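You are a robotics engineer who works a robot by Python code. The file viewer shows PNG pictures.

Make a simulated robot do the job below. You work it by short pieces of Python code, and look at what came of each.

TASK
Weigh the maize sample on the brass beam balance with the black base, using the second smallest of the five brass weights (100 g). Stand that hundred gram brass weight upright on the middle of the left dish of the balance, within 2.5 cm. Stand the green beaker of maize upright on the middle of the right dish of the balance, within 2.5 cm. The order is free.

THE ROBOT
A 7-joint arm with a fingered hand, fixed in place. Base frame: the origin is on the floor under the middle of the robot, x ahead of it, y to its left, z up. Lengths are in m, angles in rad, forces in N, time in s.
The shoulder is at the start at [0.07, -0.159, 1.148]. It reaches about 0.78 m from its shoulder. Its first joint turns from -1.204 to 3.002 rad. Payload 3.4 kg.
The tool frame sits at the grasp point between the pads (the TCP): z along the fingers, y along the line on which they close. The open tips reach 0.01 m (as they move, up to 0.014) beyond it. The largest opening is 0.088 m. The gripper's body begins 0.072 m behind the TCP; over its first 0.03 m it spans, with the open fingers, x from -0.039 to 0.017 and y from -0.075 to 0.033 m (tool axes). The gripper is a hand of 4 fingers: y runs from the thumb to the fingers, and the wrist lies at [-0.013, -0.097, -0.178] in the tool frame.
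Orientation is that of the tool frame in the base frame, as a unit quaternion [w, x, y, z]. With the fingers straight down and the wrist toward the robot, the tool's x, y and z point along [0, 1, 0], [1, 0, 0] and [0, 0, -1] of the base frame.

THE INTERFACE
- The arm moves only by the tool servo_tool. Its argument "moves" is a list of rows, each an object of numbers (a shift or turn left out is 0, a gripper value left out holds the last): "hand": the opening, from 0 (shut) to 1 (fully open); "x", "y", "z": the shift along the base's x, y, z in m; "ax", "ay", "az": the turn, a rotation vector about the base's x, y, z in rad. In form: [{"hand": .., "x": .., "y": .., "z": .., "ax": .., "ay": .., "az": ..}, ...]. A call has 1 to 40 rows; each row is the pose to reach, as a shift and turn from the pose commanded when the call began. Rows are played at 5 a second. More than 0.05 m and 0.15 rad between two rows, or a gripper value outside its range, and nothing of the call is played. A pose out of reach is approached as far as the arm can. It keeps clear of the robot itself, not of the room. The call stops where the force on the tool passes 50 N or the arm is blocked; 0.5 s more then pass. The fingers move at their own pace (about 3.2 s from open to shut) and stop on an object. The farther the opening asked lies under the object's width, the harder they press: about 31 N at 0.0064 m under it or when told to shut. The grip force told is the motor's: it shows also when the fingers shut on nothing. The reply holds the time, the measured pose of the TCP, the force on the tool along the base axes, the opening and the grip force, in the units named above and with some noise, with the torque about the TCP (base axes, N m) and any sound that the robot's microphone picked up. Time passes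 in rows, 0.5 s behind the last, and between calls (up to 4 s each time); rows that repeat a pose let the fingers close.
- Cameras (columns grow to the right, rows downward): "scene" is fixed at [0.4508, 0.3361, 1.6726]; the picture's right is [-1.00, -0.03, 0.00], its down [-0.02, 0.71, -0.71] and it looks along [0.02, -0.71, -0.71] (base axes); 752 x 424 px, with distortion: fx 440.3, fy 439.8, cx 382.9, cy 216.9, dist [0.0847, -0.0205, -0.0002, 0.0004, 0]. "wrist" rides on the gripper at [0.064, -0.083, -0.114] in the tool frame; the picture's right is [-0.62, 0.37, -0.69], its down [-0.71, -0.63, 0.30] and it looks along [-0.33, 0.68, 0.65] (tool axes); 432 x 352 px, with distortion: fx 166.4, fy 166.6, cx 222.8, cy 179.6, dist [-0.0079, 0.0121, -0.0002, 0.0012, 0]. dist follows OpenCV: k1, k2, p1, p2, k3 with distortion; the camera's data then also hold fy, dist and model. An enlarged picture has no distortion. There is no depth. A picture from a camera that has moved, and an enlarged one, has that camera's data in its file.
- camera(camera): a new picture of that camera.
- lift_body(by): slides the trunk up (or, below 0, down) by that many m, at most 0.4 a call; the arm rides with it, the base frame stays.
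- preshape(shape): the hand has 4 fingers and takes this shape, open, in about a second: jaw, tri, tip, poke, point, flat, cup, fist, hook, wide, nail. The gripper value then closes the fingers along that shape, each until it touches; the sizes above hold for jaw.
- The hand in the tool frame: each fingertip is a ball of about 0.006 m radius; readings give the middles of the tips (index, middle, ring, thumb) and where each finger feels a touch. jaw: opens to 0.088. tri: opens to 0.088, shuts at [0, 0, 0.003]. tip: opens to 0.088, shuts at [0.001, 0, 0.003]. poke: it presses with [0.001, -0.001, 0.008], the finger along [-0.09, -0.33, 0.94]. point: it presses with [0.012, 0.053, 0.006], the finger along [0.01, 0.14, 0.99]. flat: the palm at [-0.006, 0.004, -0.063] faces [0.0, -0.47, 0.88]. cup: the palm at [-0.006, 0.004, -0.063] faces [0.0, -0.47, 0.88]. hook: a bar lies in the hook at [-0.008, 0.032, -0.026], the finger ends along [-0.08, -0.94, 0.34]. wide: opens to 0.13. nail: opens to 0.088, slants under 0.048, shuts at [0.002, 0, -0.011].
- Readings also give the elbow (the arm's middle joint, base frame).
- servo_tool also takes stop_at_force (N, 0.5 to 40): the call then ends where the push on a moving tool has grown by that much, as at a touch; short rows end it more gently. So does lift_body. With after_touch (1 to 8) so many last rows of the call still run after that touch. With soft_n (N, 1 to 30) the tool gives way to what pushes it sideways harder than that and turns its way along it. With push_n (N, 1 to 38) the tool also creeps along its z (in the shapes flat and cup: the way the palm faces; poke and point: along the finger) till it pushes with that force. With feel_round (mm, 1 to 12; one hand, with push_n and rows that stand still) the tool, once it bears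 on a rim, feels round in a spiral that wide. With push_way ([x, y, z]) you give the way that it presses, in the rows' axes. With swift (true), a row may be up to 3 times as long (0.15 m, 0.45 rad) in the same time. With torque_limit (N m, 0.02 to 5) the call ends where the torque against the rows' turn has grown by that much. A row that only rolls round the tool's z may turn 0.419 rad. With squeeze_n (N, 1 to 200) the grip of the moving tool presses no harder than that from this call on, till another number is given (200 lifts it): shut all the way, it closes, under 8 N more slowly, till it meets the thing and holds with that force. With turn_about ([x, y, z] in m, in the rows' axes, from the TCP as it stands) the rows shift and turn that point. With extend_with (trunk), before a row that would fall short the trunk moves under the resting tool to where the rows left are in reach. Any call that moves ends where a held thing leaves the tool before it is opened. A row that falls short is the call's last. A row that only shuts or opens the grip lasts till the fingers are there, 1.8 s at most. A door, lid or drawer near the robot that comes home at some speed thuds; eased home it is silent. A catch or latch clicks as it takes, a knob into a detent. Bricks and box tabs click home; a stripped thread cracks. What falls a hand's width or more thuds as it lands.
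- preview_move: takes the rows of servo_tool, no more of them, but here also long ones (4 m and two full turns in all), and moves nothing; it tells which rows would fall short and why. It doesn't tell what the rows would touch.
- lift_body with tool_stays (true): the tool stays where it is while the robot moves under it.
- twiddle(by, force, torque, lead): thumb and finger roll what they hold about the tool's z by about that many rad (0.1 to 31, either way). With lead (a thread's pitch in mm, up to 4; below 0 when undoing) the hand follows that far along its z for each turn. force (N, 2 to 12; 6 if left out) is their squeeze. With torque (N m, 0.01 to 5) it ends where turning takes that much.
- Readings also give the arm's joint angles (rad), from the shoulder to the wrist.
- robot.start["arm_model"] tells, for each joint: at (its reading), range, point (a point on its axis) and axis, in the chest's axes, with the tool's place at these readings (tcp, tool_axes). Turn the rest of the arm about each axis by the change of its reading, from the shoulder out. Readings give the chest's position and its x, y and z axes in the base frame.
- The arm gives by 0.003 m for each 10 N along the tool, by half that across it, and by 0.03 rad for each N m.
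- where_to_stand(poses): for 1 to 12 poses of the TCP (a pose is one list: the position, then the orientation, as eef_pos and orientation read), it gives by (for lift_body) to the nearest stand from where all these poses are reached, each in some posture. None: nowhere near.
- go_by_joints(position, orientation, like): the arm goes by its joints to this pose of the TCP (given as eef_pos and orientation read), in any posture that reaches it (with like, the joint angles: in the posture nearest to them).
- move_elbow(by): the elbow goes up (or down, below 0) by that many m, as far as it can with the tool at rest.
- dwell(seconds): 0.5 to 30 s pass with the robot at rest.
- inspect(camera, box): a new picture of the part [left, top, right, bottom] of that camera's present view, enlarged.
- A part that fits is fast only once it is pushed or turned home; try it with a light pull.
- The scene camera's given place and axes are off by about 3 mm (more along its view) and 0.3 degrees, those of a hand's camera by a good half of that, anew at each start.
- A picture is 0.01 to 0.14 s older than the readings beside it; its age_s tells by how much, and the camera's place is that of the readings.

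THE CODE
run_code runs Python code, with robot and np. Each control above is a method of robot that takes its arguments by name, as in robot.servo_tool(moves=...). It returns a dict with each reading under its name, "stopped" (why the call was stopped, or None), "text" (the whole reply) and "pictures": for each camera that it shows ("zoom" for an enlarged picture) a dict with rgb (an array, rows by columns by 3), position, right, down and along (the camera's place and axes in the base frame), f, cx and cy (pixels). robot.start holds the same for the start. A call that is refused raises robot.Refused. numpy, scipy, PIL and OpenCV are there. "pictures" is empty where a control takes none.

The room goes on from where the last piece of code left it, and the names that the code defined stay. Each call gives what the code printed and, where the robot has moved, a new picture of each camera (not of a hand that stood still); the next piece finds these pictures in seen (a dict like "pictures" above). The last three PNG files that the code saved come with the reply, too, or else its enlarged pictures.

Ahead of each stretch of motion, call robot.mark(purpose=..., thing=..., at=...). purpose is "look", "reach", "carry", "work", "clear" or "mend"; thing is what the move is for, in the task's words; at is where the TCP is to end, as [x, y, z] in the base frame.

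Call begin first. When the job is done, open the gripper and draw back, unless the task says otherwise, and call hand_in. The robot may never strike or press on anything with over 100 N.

Request:
begin()

```text
The code runs in /workdir/runs/start0.
time: 0.0
eef_pos: [0.3273, -0.44, 1.1452]
orientation: [-0.001, 0.707, 0.707, 0.0]
ft_force: [-0.6, 0.6, 0.5]
ft_torque: [0.02, 0.04, 0.01]
gripper_width: 0.0876
finger_force: 0.1
shape: jaw
fingertips: [[0.0049, 0.0491, 0.0026], [-0.0094, 0.0508, 0.003], [-0.0232, 0.0508, -0.0007], [0.0, -0.0501, 0.0006]]
joint angles: [2.435, -0.093, -1.546, 1.906, -1.775, 1.496, 1.339]
elbow: [0.2548, -0.1641, 1.3607]
trunk travel left (down, up): [-0.771, 0.069]
chest position: [0.0001, -0.002, 1.1475]
chest axes: [[1.0, 0.0, -0.0003], [0.0, 1.0, 0.0013], [0.0003, -0.0013, 1.0]]
at 0 s; pictures: scene, wrist
```

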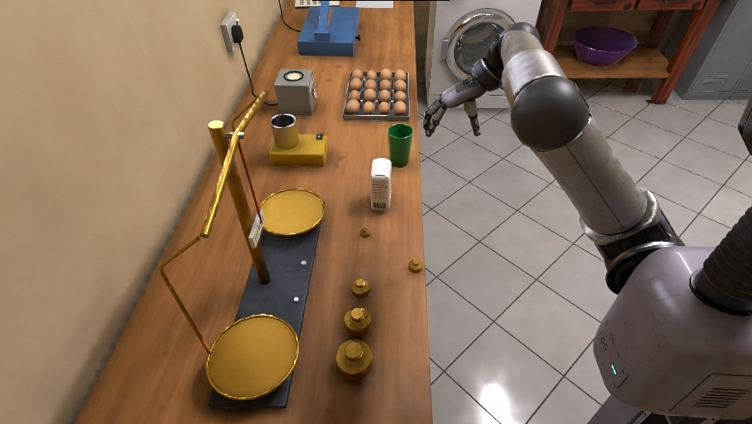

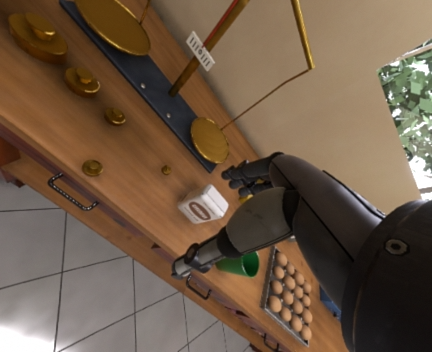

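```python
from PIL import Image
import cv2
print(robot.start.keys())
for k,v in robot.start['pictures'].items():
    print(k,{a:b for a,b in v.items() if a!='rgb'})
print(robot.start['arm_model'])
def insp(cam,box,name):
    r=robot.inspect(camera=cam,box=box)
    p=r['pictures']['zoom']
    Image.fromarray(p['rgb']).save(name+'.png')
    print(name,p['rgb'].shape,{a:b for a,b in p.items() if a!='rgb'})
    return p
s1=insp('scene',[310,210,450,390],'s1')
s2=insp('scene',[340,105,450,225],'s2')
s3=insp('scene',[140,80,380,420],'s3')
```

```text
dict_keys(['stopped', 'text', 'time', 'eef_pos', 'orientation', 'ft_force', 'ft_torque', 'gripper_width', 'finger_force', 'shape', 'fingertips', 'joint angles', 'elbow', 'trunk travel left (down, up)', 'chest position', 'chest axes', 'pictures', 'arm_model'])
scene {'position': array([0.4508, 0.3361, 1.6726]), 'right': array([-0.9995, -0.0331,  0.    ]), 'down': array([-0.0234,  0.7067, -0.7071]), 'along': array([ 0.0234, -0.7067, -0.7071]), 'f': 440.3, 'cx': 382.9, 'cy': 216.9, 'fy': 439.8, 'dist': array([ 0.0847, -0.0205, -0.0002,  0.0004,  0.    ]), 'model': 'radial', 'age_s': 0.045}
wrist {'position': array([ 0.246 , -0.3774,  1.2585]), 'right': array([ 0.3693, -0.6208,  0.6915]), 'down': array([-0.6311, -0.7138, -0.3038]), 'along': array([ 0.6821, -0.3242, -0.6554]), 'f': 166.4, 'cx': 222.8, 'cy': 179.6, 'fy': 166.6, 'dist': array([-0.0079,  0.0121, -0.0002,  0.0012,  0.    ]), 'model': 'radial', 'age_s': 0.045}
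{'at': [2.43386, -0.09163, -1.54601, 1.9059, -1.77448, 1.4954, 1.33779], 'range': [[-1.15192, 2.96706], [-0.40143, 2.56563], [-2.56563, 2.56563], [0.03491, 2.51327], [-2.86234, 2.86234], [-2.00713, 2.00713], [-3.00197, 3.00197]], 'point': [[0.0697, -0.0906, 0.0004], [0.0697, -0.1573, 0.0005], [0.124, -0.1495, 0.064], [0.2529, -0.1598, 0.2137], [0.2581, -0.2574, 0.2162], [0.2305, -0.4503, 0.1771], [0.2636, -0.4504, 0.1331]], 'axis': [[0.0, -1.0, 0.0013], [0.7601, -0.0009, -0.6498], [0.6471, 0.0926, 0.7568], [0.7584, 0.0238, -0.6514], [-0.1389, -0.9705, -0.1971], [0.7771, -0.2302, 0.5858], [0.6017, -0.0016, -0.7987]], 'slides': [False, False, False, False, False, False, False], 'tcp': [0.3274, -0.4381, -0.0008], 'tool_axes': [[0.0004, 1.0, -0.0017], [1.0, -0.0004, -0.0002], [-0.0002, -0.0017, -1.0]]}
s1 (421, 752, 3) {'position': array([0.4508, 0.3361, 1.6726]), 'right': array([-0.9995, -0.0331,  0.    ]), 'down': array([-0.0234,  0.7067, -0.7071]), 'along': array([ 0.0234, -0.7067, -0.7071]), 'f': 1039.4, 'cx': 382.7, 'cy': 16.2, 'age_s': 0.045}
s2 (421, 752, 3) {'position': array([0.4508, 0.3361, 1.6726]), 'right': array([-0.9995, -0.0331,  0.    ]), 'down': array([-0.0234,  0.7067, -0.7071]), 'along': array([ 0.0234, -0.7067, -0.7071]), 'f': 1548.6, 'cx': 333.5, 'cy': 391.9, 'age_s': 0.045}
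s3 (421, 752, 3) {'position': array([0.4508, 0.3361, 1.6726]), 'right': array([-0.9995, -0.0331,  0.    ]), 'down': array([-0.0234,  0.7067, -0.7071]), 'along': array([ 0.0234, -0.7067, -0.7071]), 'f': 551.1, 'cx': 476.0, 'cy': 170.1, 'age_s': 0.045}
at 0 s; pictures: s1.png, s2.png, s3.png
```

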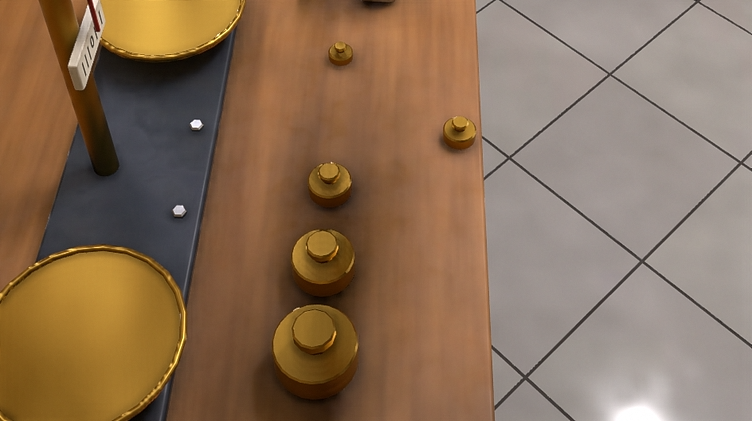

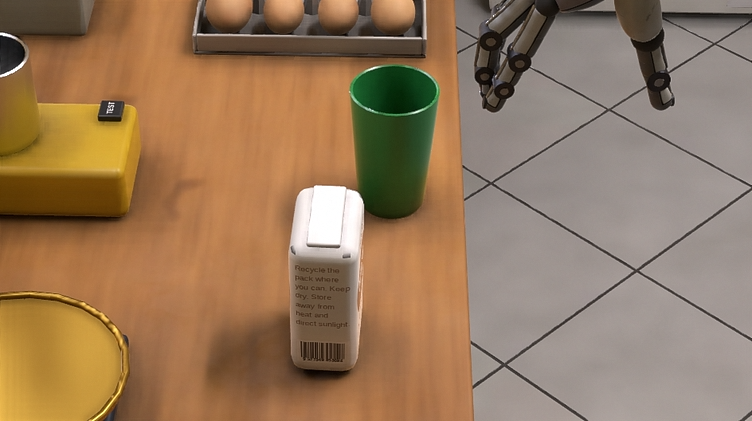

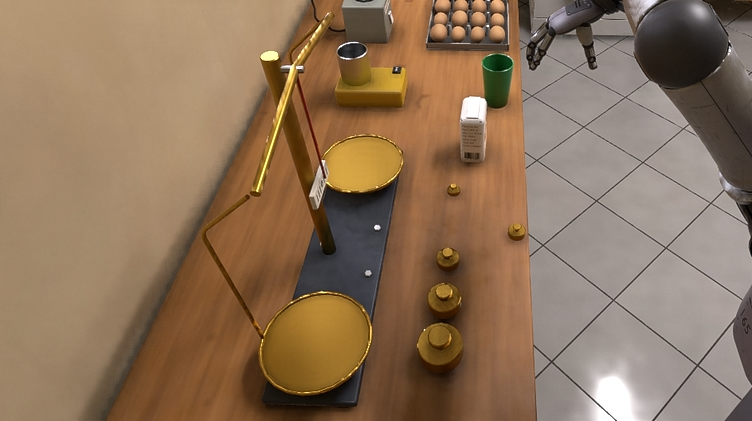

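```python
w1=insp('wrist',[70,90,190,190],'w1')
w2=insp('wrist',[170,220,290,320],'w2')
w3=insp('wrist',[50,0,330,200],'w3')
```

```text
w1 (349, 432, 3) {'position': array([ 0.246 , -0.3774,  1.2585]), 'right': array([ 0.3693, -0.6208,  0.6915]), 'down': array([-0.6311, -0.7138, -0.3038]), 'along': array([ 0.6821, -0.3242, -0.6554]), 'f': 580.8, 'cx': 540.2, 'cy': 312.8, 'age_s': 0.045}
w2 (349, 432, 3) {'position': array([ 0.246 , -0.3774,  1.2585]), 'right': array([ 0.3693, -0.6208,  0.6915]), 'down': array([-0.6311, -0.7138, -0.3038]), 'along': array([ 0.6821, -0.3242, -0.6554]), 'f': 582.7, 'cx': 191.0, 'cy': -141.5, 'age_s': 0.045}
w3 (349, 432, 3) {'position': array([ 0.246 , -0.3774,  1.2585]), 'right': array([ 0.3693, -0.6208,  0.6915]), 'down': array([-0.6311, -0.7138, -0.3038]), 'along': array([ 0.6821, -0.3242, -0.6554]), 'f': 257.1, 'cx': 266.4, 'cy': 275.7, 'age_s': 0.045}
at 0 s; pictures: w1.png, w2.png, w3.png
```

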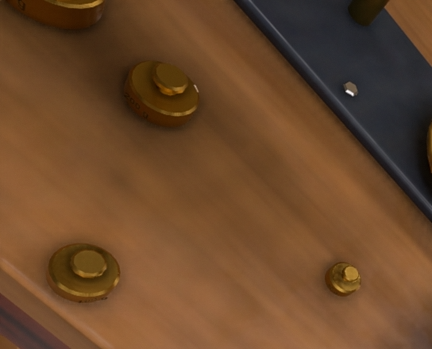

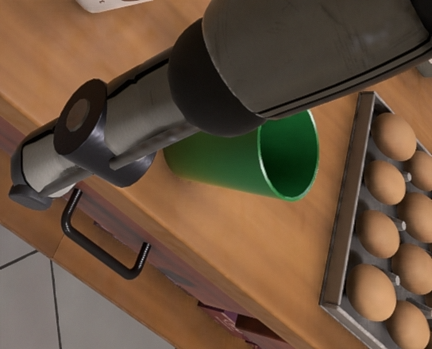

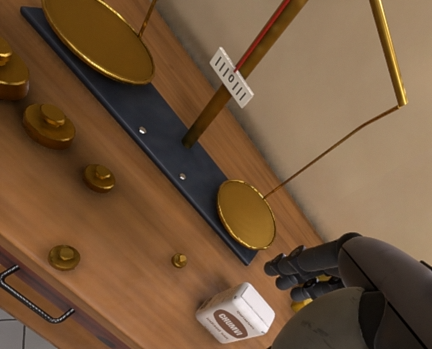

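```python
s4=insp('scene',[340,220,440,300],'s4')
s5=insp('scene',[360,110,440,180],'s5')
s6=insp('scene',[240,170,340,250],'s6')
```

```text
s4 (421, 752, 3) {'position': array([0.4508, 0.3361, 1.6726]), 'right': array([-0.9995, -0.0331,  0.    ]), 'down': array([-0.0234,  0.7067, -0.7071]), 'along': array([ 0.0234, -0.7067, -0.7071]), 'f': 2319.0, 'cx': 338.8, 'cy': -16.2, 'age_s': 0.045}
s5 (421, 752, 3) {'position': array([0.4508, 0.3361, 1.6726]), 'right': array([-0.9995, -0.0331,  0.    ]), 'down': array([-0.0234,  0.7067, -0.7071]), 'along': array([ 0.0234, -0.7067, -0.7071]), 'f': 2659.9, 'cx': 272.9, 'cy': 643.0, 'age_s': 0.045}
s6 (421, 752, 3) {'position': array([0.4508, 0.3361, 1.6726]), 'right': array([-0.9995, -0.0331,  0.    ]), 'down': array([-0.0234,  0.7067, -0.7071]), 'along': array([ 0.0234, -0.7067, -0.7071]), 'f': 2314.3, 'cx': 861.1, 'cy': 246.4, 'age_s': 0.045}
at 0 s; pictures: s4.png, s5.png, s6.png
```

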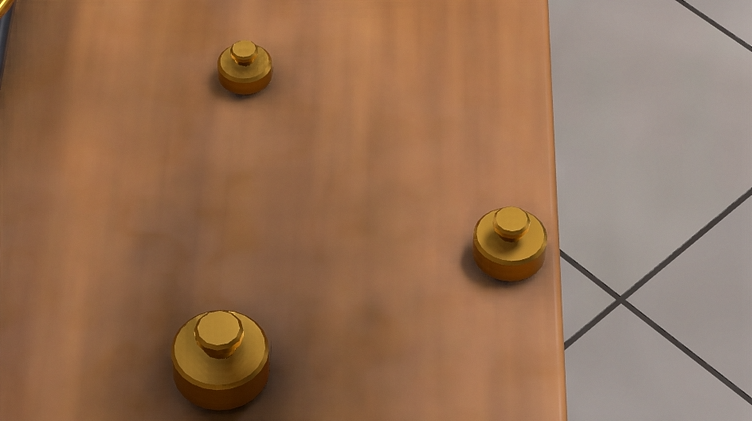

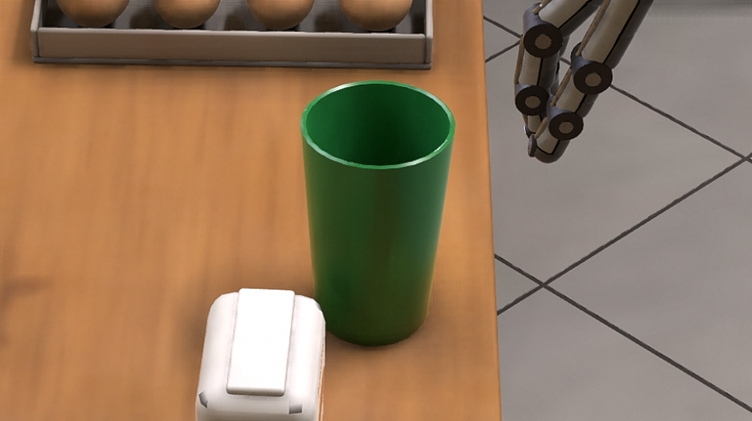

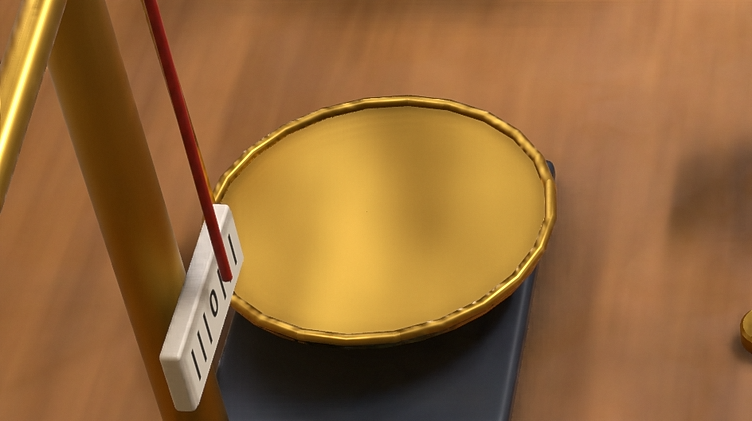

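```python
def ray(p,u,v):
    if 'dist' in p:
        K=np.array([[p['f'],0,p['cx']],[0,p.get('fy',p['f']),p['cy']],[0,0,1]])
        x,y=cv2.undistortPoints(np.array([[[u,v]]],float),K,np.array(p['dist']))[0,0]
    else:
        x=(u-p['cx'])/p['f'];y=(v-p['cy'])/p['f']
    d=p['along']+x*p['right']+y*p['down']
    return np.array(p['position']),d/np.linalg.norm(d)
def proj(p,X):
    X=np.atleast_2d(X)-p['position']
    x=X@p['right']/(X@p['along']);y=X@p['down']/(X@p['along'])
    if 'dist' in p:
        k1,k2,p1,p2,k3=p['dist'];r2=x*x+y*y;g=1+k1*r2+k2*r2**2+k3*r2**3
        x,y=x*g+2*p1*x*y+p2*(r2+2*x*x),y*g+p1*(r2+2*y*y)+2*p2*x*y
    return np.c_[p['f']*x+p['cx'],p.get('fy',p['f'])*y+p['cy']]
def tri(*obs):
    A=np.zeros((3,3));b=np.zeros(3);R=[]
    for p,u,v in obs:
        o,d=ray(p,u,v);M=np.eye(3)-np.outer(d,d);A+=M;b+=M@o;R.append((o,M))
    X=np.linalg.solve(A,b)
    return X.round(4),[round(float(np.linalg.norm(M@(X-o))),4) for o,M in R]
def onz(p,u,v,z):
    o,d=ray(p,u,v);return o+d*(z-o[2])/d[2]
print('100',tri((s4,511,218),(w1,89,262)))
print('small',tri((s4,243,48),(w1,350,273)))
print('200',tri((s4,218,328),(w1,171,76)))
print('bolt',tri((s1,196,124),(w1,351,88)))
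print('bolt2',tri((s1,179,210),(w3,143,130)))
print('cup',tri((s5,378,124),(w2,288,150)))
print('dishR',tri((s6,381,218),(w3,247,214)))
print('beam end R',tri((s3,331,15),(w3,403,103)))
s7=insp('scene',[195,300,315,410],'s7')
w4=insp('wrist',[180,105,245,175],'w4')
w5=insp('wrist',[60,0,170,80],'w5')
```

```text
100 (array([ 0.394 , -0.3078,  0.8841]), [0.0034, 0.0034])
small (array([ 0.5182, -0.4114,  0.8765]), [0.0038, 0.0038])
200 (array([ 0.5177, -0.2407,  0.8888]), [0.0031, 0.0031])
bolt (array([ 0.6531, -0.3013,  0.8764]), [0.0028, 0.0028])
bolt2 (array([ 0.6526, -0.201 ,  0.877 ]), [0.0024, 0.0024])
cup (array([ 0.4355, -0.7249,  0.9555]), [0.0028, 0.0028])
dishR (array([ 0.7024, -0.4394,  0.9033]), [0.004, 0.004])
beam end R (array([ 0.7046, -0.4399,  1.2307]), [0.002, 0.002])
s7 (421, 752, 3) {'position': array([0.4508, 0.3361, 1.6726]), 'right': array([-0.9995, -0.0331,  0.    ]), 'down': array([-0.0234,  0.7067, -0.7071]), 'along': array([ 0.0234, -0.7067, -0.7071]), 'f': 1709.9, 'cx': 864.5, 'cy': -318.0, 'age_s': 0.045}
w4 (349, 432, 3) {'position': array([ 0.246 , -0.3774,  1.2585]), 'right': array([ 0.3693, -0.6208,  0.6915]), 'down': array([-0.6311, -0.7138, -0.3038]), 'along': array([ 0.6821, -0.3242, -0.6554]), 'f': 830.5, 'cx': 267.5, 'cy': 372.4, 'age_s': 0.045}
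w5 (349, 432, 3) {'position': array([ 0.246 , -0.3774,  1.2585]), 'right': array([ 0.3693, -0.6208,  0.6915]), 'down': array([-0.6311, -0.7138, -0.3038]), 'along': array([ 0.6821, -0.3242, -0.6554]), 'f': 658.3, 'cx': 639.9, 'cy': 706.0, 'age_s': 0.045}
at 0 s; pictures: s7.png, w4.png, w5.png
```

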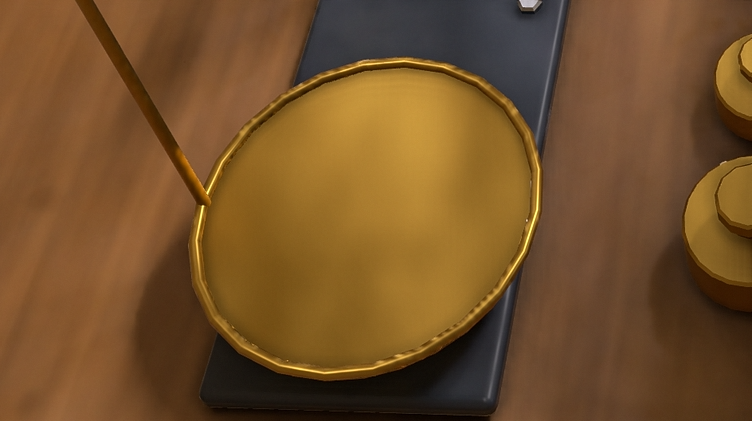

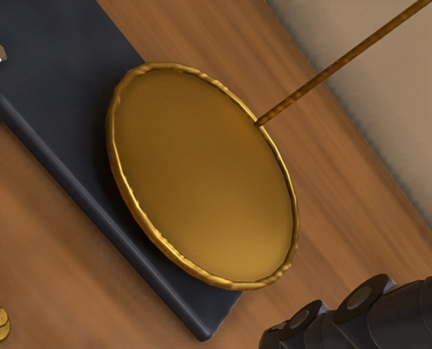

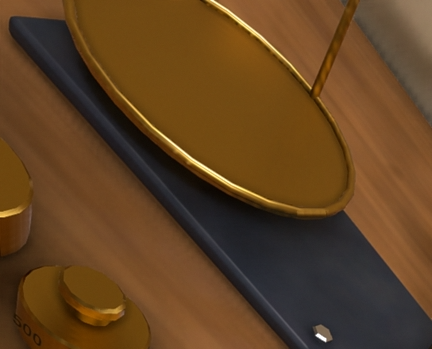

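```python
from scipy.optimize import least_squares
from scipy.spatial.transform import Rotation as Rot, Slerp
def fitcirc(obs,x0,fixz=None):
    def res(x):
        z=x[2] if fixz is None else fixz
        r=[]
        for p,pts in obs:
            for u,v in pts:
                X=onz(p,u,v,z);r.append(np.hypot(*(X[:2]-x[:2]))-x[3])
        return r
    s=least_squares(res,x0);return s.x.round(4),np.std(s.fun).round(4)
R_s=[(405,100),(330,107),(260,147),(222,188),(240,305),(290,332),(360,340),(440,325),(510,283),(547,225),(545,175),(500,123)]
R_w=[(160,66),(125,80),(112,125),(128,195),(170,250),(240,284),(280,268),(296,225),(285,170),(258,122),(210,80)]
L_s=[(400,63),(325,77),(260,117),(212,185),(196,250),(215,320),(270,363),(330,374),(410,358),(480,310),(527,240),(537,180),(520,120),(465,78)]
L_w=[(70,10),(95,70),(150,135),(220,185),(300,213),(345,200),(345,150),(315,95),(265,40),(215,3)]
print('R',fitcirc([(s6,R_s),(w4,R_w)],[.7,-.44,.9,.07]))
print('L',fitcirc([(s7,L_s),(w5,L_w)],[.7,-.05,.9,.07]))
for z in (.89,.9,.91,.92):
    print(z,fitcirc([(s6,R_s)],[.7,-.44,z,.07],z),fitcirc([(w4,R_w)],[.7,-.44,z,.07],z))
    print(z,fitcirc([(s7,L_s)],[.7,-.04,z,.07],z),fitcirc([(w5,L_w)],[.7,-.04,z,.07],z))
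C_s=[(378,82),(325,94),(302,124),(325,154),(378,167),(432,154),(455,124),(432,94)]
C_w=[(259,140),(263,170),(277,193),(295,199),(312,180),(319,150),(312,115)]
print('cup',fitcirc([(s5,C_s),(w2,C_w)],[.43,-.72,.95,.035]))
print('base corner',tri((s7,496,410),(w5,12,18)),tri((s6,553,163),(w4,203,335)))
print('hanger',tri((s7,207,202),(w5,315,96)))
def Rq(q): return Rot.from_quat([q[1],q[2],q[3],q[0]])
def qR(R): q=R.as_quat();return [q[3],q[0],q[1],q[2]]
st=robot.start
tips=np.array(st['eef_pos'])+Rq(st['orientation']).apply(st['fingertips'])
s8=insp('scene',[410,85,500,145],'s8')
im=s8['rgb'].copy()
for u,v in proj(s8,tips): cv2.circle(im,(int(u),int(v)),int(.006*s8['f']/.93),(255,0,0),1)
Image.fromarray(im).save('s8.png')
w6=insp('wrist',[160,150,270,290],'w6')
im=w6['rgb'].copy()
for u,v in proj(w6,tips): cv2.circle(im,(int(u),int(v)),4,(255,0,0),1)
Image.fromarray(im).save('w6.png')
w7=insp('wrist',[70,150,115,186],'w7')
```

```text
R (array([ 0.7037, -0.4434,  0.9047,  0.0812]), np.float64(0.003))
L (array([ 0.703 , -0.0612,  0.9046,  0.0817]), np.float64(0.0025))
0.89 (array([ 0.7111, -0.4609,  0.909 ,  0.0832]), np.float64(0.001)) (array([ 0.7198, -0.4429,  0.8805,  0.0843]), np.float64(0.001))
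0.89 (array([ 0.7099, -0.0701,  0.8805,  0.0828]), np.float64(0.0006)) (array([ 0.7192, -0.0451,  0.8878,  0.0862]), np.float64(0.0017))
0.9 (array([ 0.7078, -0.4507,  0.9   ,  0.0821]), np.float64(0.001)) (array([ 0.707 , -0.4412, -0.3244,  0.082 ]), np.float64(0.0009))
0.9 (array([ 0.7066, -0.0649,  2.0427,  0.0818]), np.float64(0.0006)) (array([ 0.7064, -0.0541,  0.793 ,  0.0838]), np.float64(0.0016))
0.91 (array([ 0.7044, -0.4405,  0.9106,  0.081 ]), np.float64(0.001)) (array([ 0.6941, -0.4394,  2.1412,  0.0797]), np.float64(0.0009))
0.91 (array([ 0.7033, -0.0597,  0.901 ,  0.0807]), np.float64(0.0006)) (array([ 0.6935, -0.0632,  0.9447,  0.0815]), np.float64(0.0016))
0.92 (array([ 0.7011, -0.4304,  2.1588,  0.08  ]), np.float64(0.001)) (array([ 0.6813, -0.4376,  0.9154,  0.0774]), np.float64(0.0009))
0.92 (array([ 0.7   , -0.0545, -0.2387,  0.0797]), np.float64(0.0006)) (array([ 0.6807, -0.0722,  0.9199,  0.0792]), np.float64(0.0015))
cup (array([ 0.4346, -0.7156,  0.9633,  0.0353]), np.float64(0.0025))
base corner (array([0.6329, 0.0185, 0.869 ]), [0.0004, 0.0004]) (array([ 0.6337, -0.5175,  0.8682]), [0.0042, 0.0042])
hanger (array([ 0.7822, -0.0606,  0.9065]), [0.0016, 0.0016])
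s8 (421, 752, 3) {'position': array([0.4508, 0.3361, 1.6726]), 'right': array([-0.9995, -0.0331,  0.    ]), 'down': array([-0.0234,  0.7067, -0.7071]), 'along': array([ 0.0234, -0.7067, -0.7071]), 'f': 3105.6, 'cx': -128.3, 'cy': 924.1, 'age_s': 0.045}
w6 (349, 432, 3) {'position': array([ 0.246 , -0.3774,  1.2585]), 'right': array([ 0.3693, -0.6208,  0.6915]), 'down': array([-0.6311, -0.7138, -0.3038]), 'along': array([ 0.6821, -0.3242, -0.6554]), 'f': 415.0, 'cx': 235.6, 'cy': 73.8, 'age_s': 0.045}
w7 (349, 432, 3) {'position': array([ 0.246 , -0.3774,  1.2585]), 'right': array([ 0.3693, -0.6208,  0.6915]), 'down': array([-0.6311, -0.7138, -0.3038]), 'along': array([ 0.6821, -0.3242, -0.6554]), 'f': 1602.5, 'cx': 1473.2, 'cy': 286.3, 'age_s': 0.045}
at 0 s; pictures: s8.png, w6.png, w7.png
```

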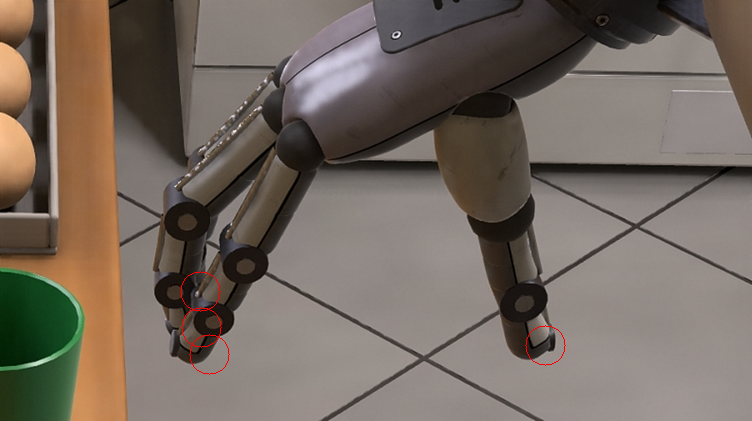

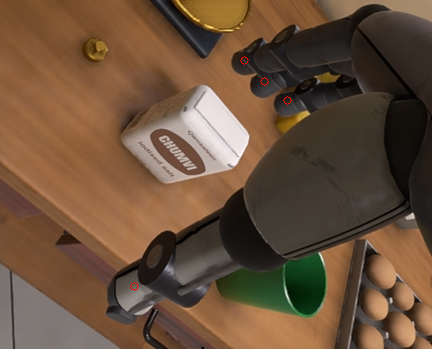

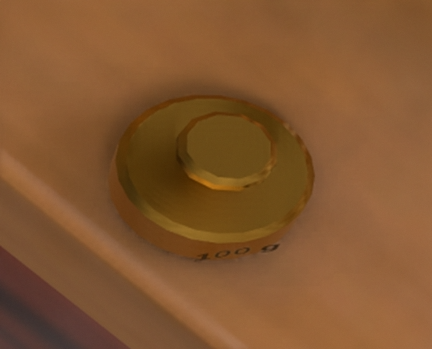

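```python
def adj(p,d):
    q=dict(p);R=Rot.from_rotvec(d[3:6])
    q['position']=p['position']+d[:3]
    for k in('right','down','along'):q[k]=R.apply(p[k])
    return q
pairs=[((s4,511,218),(w7,228,146)),((s4,243,48),(w1,350,273)),((s4,218,328),(w1,171,76)),((s1,196,124),(w1,351,88)),((s1,179,210),(w5,322,331)),((s7,207,202),(w5,315,96)),((s7,496,410),(w5,12,18))]
tipobs=[(0,(192,343)),(3,(526,338))]
def res(x):
    ds,dw=x[:6],x[6:12];r=[]
    r+=list(ds[:3]/.003)+list(ds[3:]/.004)+list(dw[:3]/.002)+list(dw[3:]/.003)
    for i,(a,b) in enumerate(pairs):
        X=x[12+3*i:15+3*i]
        sg=1 if i<5 else 3
        r+=list((proj(adj(a[0],ds),X)[0]-a[1:])/a[0]['f']/.0008/sg)
        r+=list((proj(adj(b[0],dw),X)[0]-b[1:])/b[0]['f']/.002/sg)
    for i,uv in tipobs:
        r+=list((proj(adj(s8,ds),tips[i])[0]-uv)/6)
    return r
x0=np.r_[np.zeros(12),np.concatenate([tri(*p)[0] for p in pairs])]
s=least_squares(res,x0);ds,dw=s.x[:6],s.x[6:12]
print(ds.round(4),dw.round(4),s.cost);print(s.x[12:].reshape(-1,3).round(4))
print('R',fitcirc([(adj(s6,ds),R_s),(adj(w4,dw),R_w)],[.7,-.44,.9,.07]))
print('L',fitcirc([(adj(s7,ds),L_s),(adj(w5,dw),L_w)],[.7,-.05,.9,.07]))
print('cup',fitcirc([(adj(s5,ds),C_s),(adj(w2,dw),C_w)],[.43,-.72,.95,.035]))
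s9=insp('scene',[400,252,432,280],'s9')
s10=insp('scene',[360,150,400,220],'s10')
s11=insp('scene',[150,80,290,290],'s11')
```

```text
[-0.0013  0.0005 -0.0002  0.0022  0.0016 -0.0043] [ 0.0004 -0.0004  0.0004 -0.001  -0.0003  0.0015] 2.4607307511197454
[[ 0.3916 -0.3068  0.8832]
 [ 0.5146 -0.4098  0.8778]
 [ 0.515  -0.24    0.8887]
 [ 0.6493 -0.3004  0.8774]
 [ 0.6489 -0.1994  0.8784]
 [ 0.779  -0.0606  0.9065]
 [ 0.6308  0.0188  0.8677]]
R (array([ 0.6988, -0.4399,  0.9073,  0.0807]), np.float64(0.001))
L (array([ 0.6996, -0.0598,  0.9059,  0.0816]), np.float64(0.0014))
cup (array([ 0.4303, -0.7032,  0.9707,  0.035 ]), np.float64(0.0014))
s9 (421, 752, 3) {'position': array([0.4508, 0.3361, 1.6726]), 'right': array([-0.9995, -0.0331,  0.    ]), 'down': array([-0.0234,  0.7067, -0.7071]), 'along': array([ 0.0234, -0.7067, -0.7071]), 'f': 6603.7, 'cx': -119.7, 'cy': -525.9, 'age_s': 0.045}
s10 (421, 752, 3) {'position': array([0.4508, 0.3361, 1.6726]), 'right': array([-0.9995, -0.0331,  0.    ]), 'down': array([-0.0234,  0.7067, -0.7071]), 'along': array([ 0.0234, -0.7067, -0.7071]), 'f': 2647.6, 'cx': 393.3, 'cy': 401.6, 'age_s': 0.045}
s11 (421, 752, 3) {'position': array([0.4508, 0.3361, 1.6726]), 'right': array([-0.9995, -0.0331,  0.    ]), 'down': array([-0.0234,  0.7067, -0.7071]), 'along': array([ 0.0234, -0.7067, -0.7071]), 'f': 889.0, 'cx': 698.9, 'cy': 273.6, 'age_s': 0.045}
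at 0 s; pictures: s9.png, s10.png, s11.png
```

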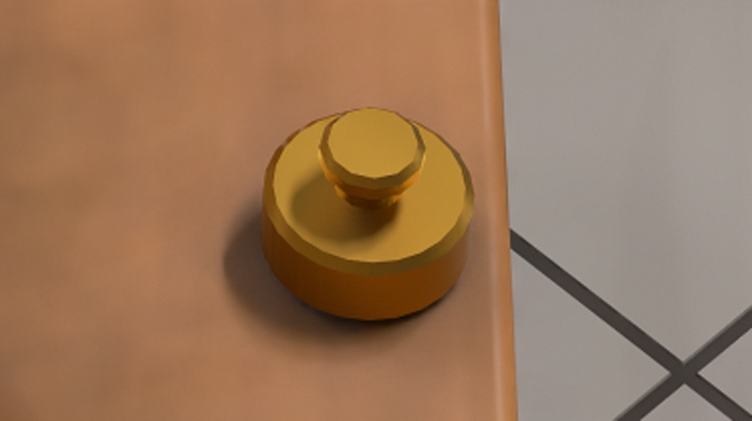

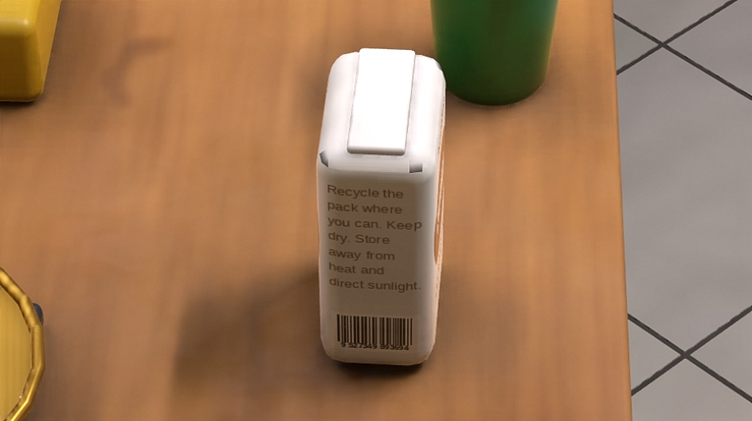

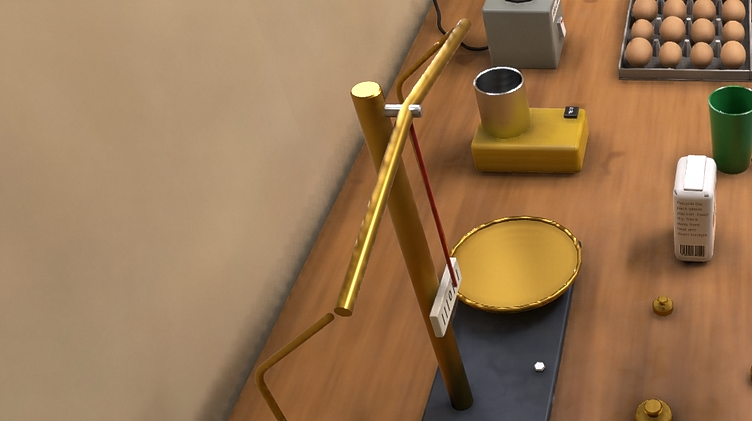

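```python
S=lambda p:adj(p,ds)
print('salt',onz(S(s10),376,364,.86), [onz(S(s10),376,150,z).round(3) for z in(.96,.97,.98)],onz(S(s10),386,50,.975))
print('cup bottom',fitcirc([(S(s5),[(330,333),(350,343),(372,346),(400,341),(420,327),(428,312)])],[.43,-.7,.86,.027],.86))
for z in(.96,.97,.98): print(z,fitcirc([(S(s5),C_s)],[.43,-.7,z,.035],z))
Rdown=Rot.from_matrix(np.array([[0,1,0],[1,0,0],[0,0,-1.]]).T)
def Rside(yaw,tilt):
    R0=Rot.from_matrix(np.array([[0,0,1],[0,-1,0],[1,0,0.]]).T)
    return Rot.from_euler('z',yaw,degrees=True)*Rot.from_euler('y',tilt,degrees=True)*R0
cmdp=np.array(st['eef_pos']);cmdR=Rq(st['orientation']);cmdh=1.0
def row(p,R,h=None):
    d=np.array(p)-cmdp;a=(R*cmdR.inv()).as_rotvec()
    r=dict(x=d[0],y=d[1],z=d[2],ax=a[0],ay=a[1],az=a[2])
    if h is not None:r['hand']=h
    return {k:float(round(v,5)) for k,v in r.items()}
def prev(L):
    r=robot.preview_move(moves=[row(p,R) for p,R in L]);print(r['text']);return r
base=[([.392,-.305,.93],Rdown),([.392,-.305,.874],Rdown),([.42,-.29,.98],Rdown),([.7,-.058,.97],Rdown),([.7,-.058,.89],Rdown)]
prev(base)
print(robot.where_to_stand(poses=[list(p)+qR(R) for p,R in base])['text'])
for yaw,tilt in[(0,15),(-20,15),(-20,25)]:
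    L=[([.43,-.703,.94],Rside(yaw,tilt)),([.43,-.703,1.06],Rside(yaw,tilt)),([.7,-.44,1.05],Rside(0,tilt)),([.7,-.44,.96],Rside(0,tilt))]
    print(yaw,tilt,robot.where_to_stand(poses=[list(p)+qR(R) for p,R in L])['text'])
    prev(base+[([.55,-.15,1.05],Rdown),([.33,-.66,1.0],Rside(yaw,tilt))]+L)
```

```text
salt [ 0.47981501 -0.49483452  0.86      ] [array([ 0.48 , -0.521,  0.96 ]), array([ 0.48 , -0.509,  0.97 ]), array([ 0.48 , -0.497,  0.98 ])] [ 0.47767047 -0.56962281  0.975     ]
cup bottom (array([ 0.4298, -0.7042,  0.86  ,  0.0275]), np.float64(0.0004))
0.96 (array([ 0.4292, -0.7176,  0.96  ,  0.0353]), np.float64(0.0005))
0.97 (array([ 0.4295, -0.7028,  2.2416,  0.0348]), np.float64(0.0005))
0.98 (array([ 0.4298, -0.688 ,  0.9776,  0.0343]), np.float64(0.0005))
would fall short: row 4 (row 4: the arm would meet the robot's body; short by 0.125 m and 0.0 rad; another posture of the arm reaches the last pose; with extend_with the robot looks for a place from which the rows are in reach)
fingertips at the last pose, as now bent (base frame): [[0.749, -0.053, 0.889], [0.75, -0.067, 0.888], [0.75, -0.081, 0.891], [0.65, -0.058, 0.89]]
by: None
0 15 by: -0.1
would fall short: row 4, 7, 8, 9, 10, 11 (row 4: the arm would meet the robot's body; short by 0.125 m and 0.0 rad; another posture of the arm reaches the last pose; with extend_with the robot looks for a place from which the rows are in reach)
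fingertips at the last pose, as now bent (base frame): [[0.704, -0.489, 0.965], [0.701, -0.49, 0.951], [0.694, -0.49, 0.939], [0.701, -0.39, 0.961]]
-20 15 by: -0.1
would fall short: row 4, 7, 8, 9, 10, 11 (row 4: the arm would meet the robot's body; short by 0.125 m and 0.0 rad; another posture of the arm reaches the last pose; with extend_with the robot looks for a place from which the rows are in reach)
fingertips at the last pose, as now bent (base frame): [[0.704, -0.489, 0.965], [0.701, -0.49, 0.951], [0.694, -0.49, 0.939], [0.701, -0.39, 0.961]]
-20 25 by: -0.1
would fall short: row 4, 7, 8, 9, 10 (row 4: the arm would meet the robot's body; short by 0.125 m and 0.0 rad; another posture of the arm reaches the last pose; with extend_with the robot looks for a place from which the rows are in reach)
fingertips at the last pose, as now bent (base frame): [[0.704, -0.489, 0.965], [0.699, -0.49, 0.952], [0.691, -0.49, 0.94], [0.701, -0.39, 0.961]]
at 0 s; pictures: scene, wrist
```

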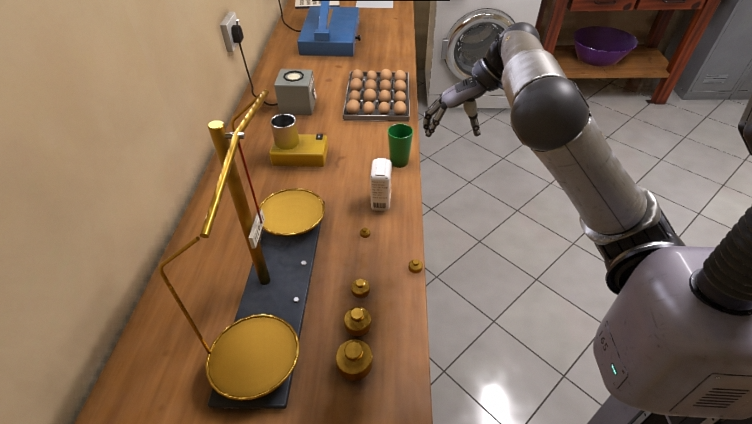

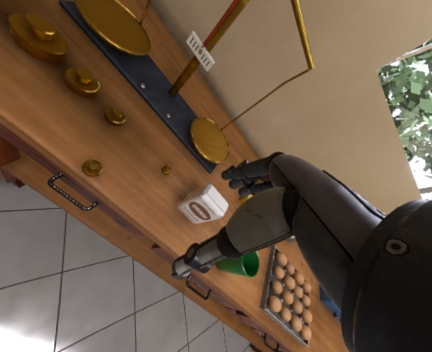

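```python
am=st['arm_model'];AT=np.array(am['at']);PT=np.array(am['point']);AX=np.array(am['axis']);RG=np.array(am['range'])
def fk(q,chest=(0,-.002,1.1475)):
    R=Rot.identity();t=np.zeros(3);pts=[]
    for i in range(7):
        pts.append(R.apply(PT[i])+t)
        Ri=Rot.from_rotvec(AX[i]/np.linalg.norm(AX[i])*(q[i]-AT[i]))
        t=t+R.apply(PT[i]-Ri.apply(PT[i]));R=R*Ri
    return R.apply(am['tcp'])+t+chest,R*Rot.from_matrix(np.array(am['tool_axes']).T),np.array(pts)+chest
print(fk(AT)[2].round(3))
def Rd(yaw,pitch=0): return Rot.from_euler('z',yaw,degrees=True)*Rot.from_euler('y',pitch,degrees=True)*Rdown
for yaw in(-30,0,20,40,60,90):
    print('yaw',yaw)
    for p in([.392,-.305,.874],[.7,-.058,.89],[.7,-.058,.96]):
        print('  ',p,robot.where_to_stand(poses=[list(p)+qR(Rd(yaw))])['text'])
    r=robot.preview_move(moves=[row(p,Rd(yaw)) for p in([.392,-.305,.93],[.392,-.305,.874],[.42,-.29,.96],[.7,-.058,.95],[.7,-.058,.89])]);print(r['text'].split('\n')[0])
```

```text
[[ 0.07  -0.093  1.148]
 [ 0.07  -0.159  1.148]
 [ 0.124 -0.152  1.212]
 [ 0.253 -0.162  1.361]
 [ 0.258 -0.259  1.364]
 [ 0.23  -0.452  1.325]
 [ 0.264 -0.452  1.281]]
yaw -30
   [0.392, -0.305, 0.874] by: 0.0
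   [0.7, -0.058, 0.89] by: None
   [0.7, -0.058, 0.96] by: None
every row is in reach
yaw 0
   [0.392, -0.305, 0.874] by: 0.0
   [0.7, -0.058, 0.89] by: -0.1
   [0.7, -0.058, 0.96] by: 0.0
would fall short: row 4 (row 4: the arm would meet the robot's body; short by 0.102 m and 0.0 rad; another posture of the arm reaches the last pose; with extend_with the robot looks for a place from which the rows are in reach)
yaw 20
   [0.392, -0.305, 0.874] by: 0.0
   [0.7, -0.058, 0.89] by: None
   [0.7, -0.058, 0.96] by: None
every row is in reach
yaw 40
   [0.392, -0.305, 0.874] by: 0.0
   [0.7, -0.058, 0.89] by: None
   [0.7, -0.058, 0.96] by: None
every row is in reach
yaw 60
   [0.392, -0.305, 0.874] by: 0.0
   [0.7, -0.058, 0.89] by: None
   [0.7, -0.058, 0.96] by: None
would fall short: row 4, 5 (row 4: the arm is stretched; short by 0.022 m and 0.0 rad; no clear posture reaches the last pose from here; it does with the tool turned by [0.14, -0.506, 0.0] rad about the base axes; with extend_with the robot looks for a place from which the rows are in reach)
yaw 90
   [0.392, -0.305, 0.874] by: 0.0
   [0.7, -0.058, 0.89] by: None
   [0.7, -0.058, 0.96] by: None
would fall short: row 4, 5 (row 4: the arm is stretched; short by 0.091 m and 0.0 rad; no clear posture reaches the last pose from here; with extend_with the robot looks for a place from which the rows are in reach)
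at 0 s; pictures: scene, wrist
```

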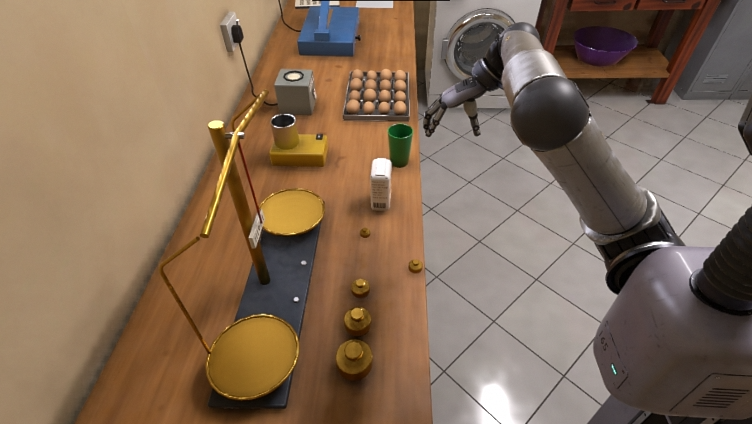

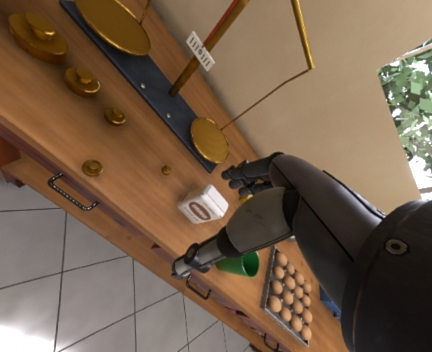

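```python
def ik(p,R,q0,chest=(0,-.002,1.1475)):
    def r(q):
        pp,RR,_=fk(q,chest)
        return np.r_[(pp-p)*100,(RR*R.inv()).as_rotvec()*20,(q-q0)*.3]
    s=least_squares(r,np.clip(q0,RG[:,0]+1e-3,RG[:,1]-1e-3),bounds=(RG[:,0],RG[:,1]))
    return s.x,np.linalg.norm(s.fun[:3])/100
def track(L,q0,chest=(0,-.002,1.1475)):
    q=np.array(q0);p0,R0,_=fk(q,chest)
    for p,R in L:
        sl=Slerp([0,1],Rot.concatenate([R0,R]))
        for t in np.linspace(0,1,7)[1:]:
            q,e=ik(p0+(np.array(p)-p0)*t,sl(t),q,chest)
        P=fk(q,chest)[2]
        print(p,q.round(2),round(e,4),'elb',P[3].round(2),'wr',P[5].round(2),P[6].round(2))
        p0,R0=np.array(p),R
    return q
for y1,y2 in[(20,20),(35,25)]:
    base=[([.392,-.305,.93],Rd(y1)),([.392,-.305,.874],Rd(y1)),([.42,-.29,.96],Rd(y1)),([.7,-.058,.95],Rd(y2)),([.7,-.058,.885],Rd(y2)),([.68,-.058,.96],Rd(y2))]
    yaw,tilt=-15,20
    L=[([.5,-.2,1.06],Rd(y2)),([.34,-.6,1.05],Rside(yaw,tilt+15)),([.33,-.68,.97],Rside(yaw,tilt)),([.43,-.703,.94],Rside(yaw,tilt)),([.43,-.703,1.06],Rside(yaw,tilt)),([.7,-.44,1.05],Rside(0,tilt)),([.7,-.44,.96],Rside(0,tilt))]
    track(base+L,st['joint angles'])
    prev(base+L)
```

```text
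[0.392, -0.305, 0.93] [ 2.13 -0.25 -0.96  2.22 -1.22  1.31  0.8 ] 0.0 elb [ 0.31 -0.11  1.28] wr [ 0.31 -0.35  1.11] [ 0.34 -0.34  1.06]
[0.392, -0.305, 0.874] [ 2.   -0.18 -0.87  2.17 -1.07  1.28  0.69] 0.0 elb [ 0.33 -0.13  1.25] wr [ 0.31 -0.35  1.05] [ 0.34 -0.34  1.01]
[0.42, -0.29, 0.96] [ 2.2  -0.34 -0.96  2.17 -1.28  1.27  0.96] 0.0 elb [ 0.3  -0.09  1.29] wr [ 0.33 -0.33  1.14] [ 0.36 -0.32  1.09]
[0.7, -0.058, 0.95] [ 1.86 -0.39 -0.68  0.83 -1.85  0.73  2.33] 0.0001 elb [ 0.33 -0.07  1.2 ] wr [ 0.61 -0.1   1.13] [ 0.64 -0.09  1.08]
[0.7, -0.058, 0.885] [ 1.72 -0.35 -0.67  0.75 -1.83  0.63  2.29] 0.0 elb [ 0.34 -0.08  1.16] wr [ 0.61 -0.1   1.06] [ 0.64 -0.09  1.02]
[0.68, -0.058, 0.96] [ 2.   -0.4  -0.53  1.02 -1.88  0.66  2.23] 0.0 elb [ 0.32 -0.06  1.24] wr [ 0.59 -0.1   1.14] [ 0.62 -0.09  1.09]
[0.5, -0.2, 1.06] [ 2.7  -0.29 -0.5   1.96 -1.77  0.8   1.55] 0.0 elb [ 0.21 -0.09  1.38] wr [ 0.41 -0.24  1.24] [ 0.44 -0.23  1.19]
[0.34, -0.6, 1.05] [ 2.73  0.39 -1.09  2.07 -0.34  0.6   1.58] 0.0 elb [ 0.18 -0.29  1.37] wr [ 0.22 -0.47  1.14] [ 0.24 -0.51  1.12]
[0.33, -0.68, 0.97] [ 2.61  0.91 -1.02  1.7  -0.4   0.91  1.59] 0.0 elb [ 0.16 -0.4   1.27] wr [ 0.19 -0.54  1.02] [ 0.22 -0.58  1.  ]
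[0.43, -0.703, 0.94] [ 2.26  1.03 -0.52  1.31 -0.21  0.69  1.39] 0.0 elb [ 0.19 -0.41  1.21] wr [ 0.29 -0.57  0.99] [ 0.32 -0.61  0.97]
[0.43, -0.703, 1.06] [ 2.64  0.79 -0.84  1.47 -0.24  0.53  1.47] 0.0 elb [ 0.17 -0.37  1.3 ] wr [ 0.29 -0.57  1.11] [ 0.32 -0.61  1.09]
[0.7, -0.44, 1.05] [ 2.07  0.12 -0.49  1.25  0.55  0.38  1.3 ] 0.0 elb [ 0.32 -0.2   1.26] wr [ 0.53 -0.34  1.1 ] [ 0.57 -0.38  1.08]
[0.7, -0.44, 0.96] [ 1.84  0.16 -0.43  1.13  0.56  0.5   1.33] 0.0 elb [ 0.34 -0.22  1.2 ] wr [ 0.53 -0.34  1.01] [ 0.57 -0.38  0.99]
every row is in reach
fingertips at the last pose, as now bent (base frame): [[0.704, -0.489, 0.965], [0.7, -0.49, 0.951], [0.692, -0.49, 0.939], [0.701, -0.39, 0.961]]
[0.392, -0.305, 0.93] [ 2.14 -0.16 -0.96  2.12 -1.4   1.37  0.65] 0.0 elb [ 0.31 -0.14  1.28] wr [ 0.32 -0.37  1.11] [ 0.35 -0.35  1.06]
[0.392, -0.305, 0.874] [ 2.01 -0.09 -0.86  2.07 -1.27  1.33  0.55] 0.0 elb [ 0.33 -0.16  1.25] wr [ 0.32 -0.37  1.05] [ 0.35 -0.35  1.01]
[0.42, -0.29, 0.96] [ 2.2  -0.25 -0.96  2.07 -1.43  1.36  0.8 ] 0.0 elb [ 0.3  -0.11  1.3 ] wr [ 0.35 -0.36  1.14] [ 0.37 -0.34  1.09]
[0.7, -0.058, 0.95] [ 1.83 -0.37 -0.74  0.79 -1.77  0.8   2.23] 0.0001 elb [ 0.33 -0.08  1.2 ] wr [ 0.62 -0.11  1.13] [ 0.65 -0.1   1.08]
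[0.7, -0.058, 0.885] [ 1.69 -0.34 -0.72  0.71 -1.75  0.7   2.19] 0.0 elb [ 0.34 -0.08  1.16] wr [ 0.62 -0.11  1.06] [ 0.65 -0.1   1.02]
[0.68, -0.058, 0.96] [ 1.97 -0.4  -0.59  0.99 -1.79  0.74  2.12] 0.0 elb [ 0.32 -0.06  1.23] wr [ 0.6  -0.11  1.14] [ 0.63 -0.1   1.09]
[0.5, -0.2, 1.06] [ 2.64 -0.33 -0.57  1.94 -1.73  0.92  1.47] 0.0 elb [ 0.22 -0.08  1.37] wr [ 0.42 -0.25  1.24] [ 0.45 -0.24  1.19]
[0.34, -0.6, 1.05] [ 2.71  0.37 -1.1   2.07 -0.36  0.61  1.62] 0.0 elb [ 0.19 -0.28  1.37] wr [ 0.22 -0.47  1.14] [ 0.24 -0.51  1.12]
[0.33, -0.68, 0.97] [ 2.58  0.9  -1.01  1.7  -0.4   0.92  1.62] 0.0 elb [ 0.16 -0.39  1.27] wr [ 0.19 -0.54  1.02] [ 0.22 -0.58  1.  ]
[0.43, -0.703, 0.94] [ 2.23  1.   -0.54  1.31 -0.21  0.7   1.43] 0.0 elb [ 0.19 -0.4   1.21] wr [ 0.29 -0.57  0.99] [ 0.32 -0.61  0.97]
[0.43, -0.703, 1.06] [ 2.61  0.77 -0.85  1.47 -0.25  0.53  1.52] 0.0 elb [ 0.18 -0.37  1.3 ] wr [ 0.29 -0.57  1.11] [ 0.32 -0.61  1.09]
[0.7, -0.44, 1.05] [ 2.06  0.1  -0.52  1.25  0.53  0.37  1.35] 0.0 elb [ 0.33 -0.2   1.26] wr [ 0.53 -0.34  1.1 ] [ 0.57 -0.38  1.08]
[0.7, -0.44, 0.96] [ 1.83  0.14 -0.47  1.13  0.56  0.48  1.38] 0.0 elb [ 0.34 -0.21  1.19] wr [ 0.53 -0.34  1.01] [ 0.57 -0.38  0.99]
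every row is in reach
fingertips at the last pose, as now bent (base frame): [[0.704, -0.489, 0.965], [0.7, -0.49, 0.951], [0.692, -0.49, 0.939], [0.701, -0.39, 0.961]]
at 0 s; pictures: scene, wrist
```

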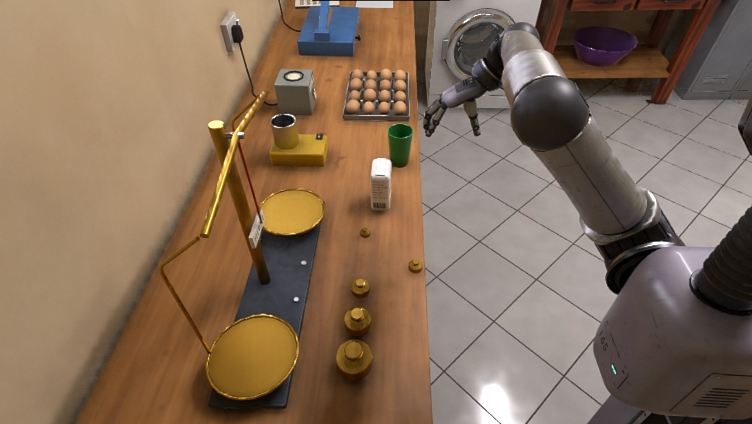

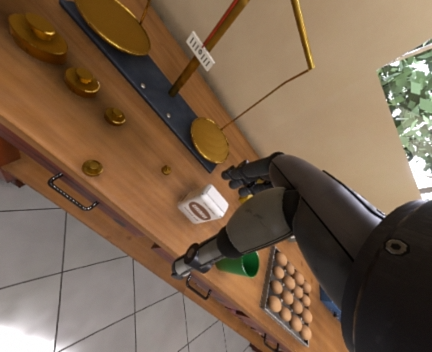

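```python
from scipy.interpolate import PchipInterpolator
def plan(wps,v=.04,w=.12,nmin=2):
    # wps: list of (p,R,h); smooth path with eased ends
    P=np.array([cmdp]+[a[0] for a in wps],float);Rs=[cmdR]+[a[1] for a in wps];H=np.array([cmdh]+[a[2] for a in wps])
    seg=[max(np.linalg.norm(P[i+1]-P[i])/v,(Rs[i+1]*Rs[i].inv()).magnitude()/w,1e-3) for i in range(len(wps))]
    T=np.r_[0,np.cumsum(seg)]
    fp=PchipInterpolator(T,P);fh=PchipInterpolator(T,H);fr=PchipInterpolator(T,np.array([(R*cmdR.inv()).as_rotvec() for R in Rs]))
    for n in range(max(nmin,int(T[-1])),200):
        k=np.arange(n);sp=np.minimum(1,np.minimum((k+.7)/3,(n-k-.5)/3.5));t=np.cumsum(sp)/sp.sum()*T[-1]
        out=[(fp(x),Rot.from_rotvec(fr(x))*cmdR,float(np.clip(fh(x),0,1))) for x in t]
        al=[(cmdp,cmdR,cmdh)]+out
        if all(np.linalg.norm(b[0]-a[0])<=min(v*1.15,.049) and (b[1]*a[1].inv()).magnitude()<=min(w*1.15,.147) for a,b in zip(al,al[1:])):return out
def play(out,**kw):
    global cmdp,cmdR,cmdh,last
    r=robot.servo_tool(moves=[row(*a) for a in out],**kw);last=r
    if r['stopped']:
        cmdp=np.array(r['eef_pos']);cmdR=Rq(r['orientation']);cmdh=out[-1][2]
    else: cmdp,cmdR,cmdh=np.array(out[-1][0],float),out[-1][1],out[-1][2]
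    print(r['text']);print('cmd',cmdp.round(4),'err',(np.array(r['eef_pos'])-cmdp).round(4),(Rq(r['orientation'])*cmdR.inv()).as_rotvec().round(3))
    return r
W=np.array([.3916,-.3068,.86]);Rw=Rd(25)
pg=W+Rw.apply([.002,0,0])+[0,0,.055]
out=plan([(pg+[-.005,-.01,.05],Rw,.68),(pg,Rw,.62)])
print(len(out),robot.preview_move(moves=[row(*a) for a in out])['text'])
robot.mark(purpose='reach',thing='hundred gram brass weight',at=[float(pg[0]),float(pg[1]),.874])
r=robot.preshape(shape='tri');print(r['text'])
r=play(out)
```

```text
10 every row is in reach
fingertips at the last pose, as now bent (base frame): [[0.434, -0.28, 0.914], [0.44, -0.292, 0.913], [0.446, -0.305, 0.916], [0.346, -0.326, 0.915]]
time: 0.9
eef_pos: [0.3276, -0.4402, 1.1454]
orientation: [-0.001, 0.707, 0.707, 0.0]
ft_force: [0.3, 0.7, 0.4]
ft_torque: [-0.01, 0.01, 0.02]
gripper_width: 0.0867
finger_force: 0.1
shape: tri
fingertips: [[0.0078, 0.0491, 0.0017], [-0.0066, 0.05, 0.003], [-0.0214, -0.0055, -0.0427], [0.0, -0.0501, 0.0006]]
joint angles: [2.433, -0.091, -1.546, 1.904, -1.775, 1.496, 1.34]
elbow: [0.2548, -0.1641, 1.3607]
trunk travel left (down, up): [-0.771, 0.069]
chest position: [0.0001, -0.002, 1.1475]
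chest axes: [[1.0, 0.0, -0.0003], [0.0, 1.0, 0.0013], [0.0003, -0.0013, 1.0]]
time: 4.1
eef_pos: [0.3917, -0.3049, 0.9169]
orientation: [0.001, 0.538, 0.843, 0.002]
ft_force: [0.7, -0.2, -0.3]
ft_torque: [0.0, 0.0, 0.03]
gripper_width: 0.0535
finger_force: 0.1
shape: tri
fingertips: [[0.0069, 0.034, 0.0039], [-0.0077, 0.0325, 0.0032], [-0.0213, -0.0064, -0.0463], [-0.0001, -0.0335, 0.0019]]
joint angles: [2.121, -0.195, -0.932, 2.192, -1.25, 1.312, 0.709]
elbow: [0.3159, -0.1272, 1.2773]
joints allow a turn about the tool's z of: [0.524, -2.618]
trunk travel left (down, up): [-0.771, 0.069]
chest position: [0.0001, -0.0013, 1.1475]
chest axes: [[1.0, 0.0, -0.0005], [0.0, 1.0, 0.001], [0.0005, -0.001, 1.0]]
cmd [ 0.3908 -0.305   0.915 ] err [0.0009 0.0001 0.0019] [ 0.002 -0.004 -0.002]
at 4 s; pictures: scene, wrist
```

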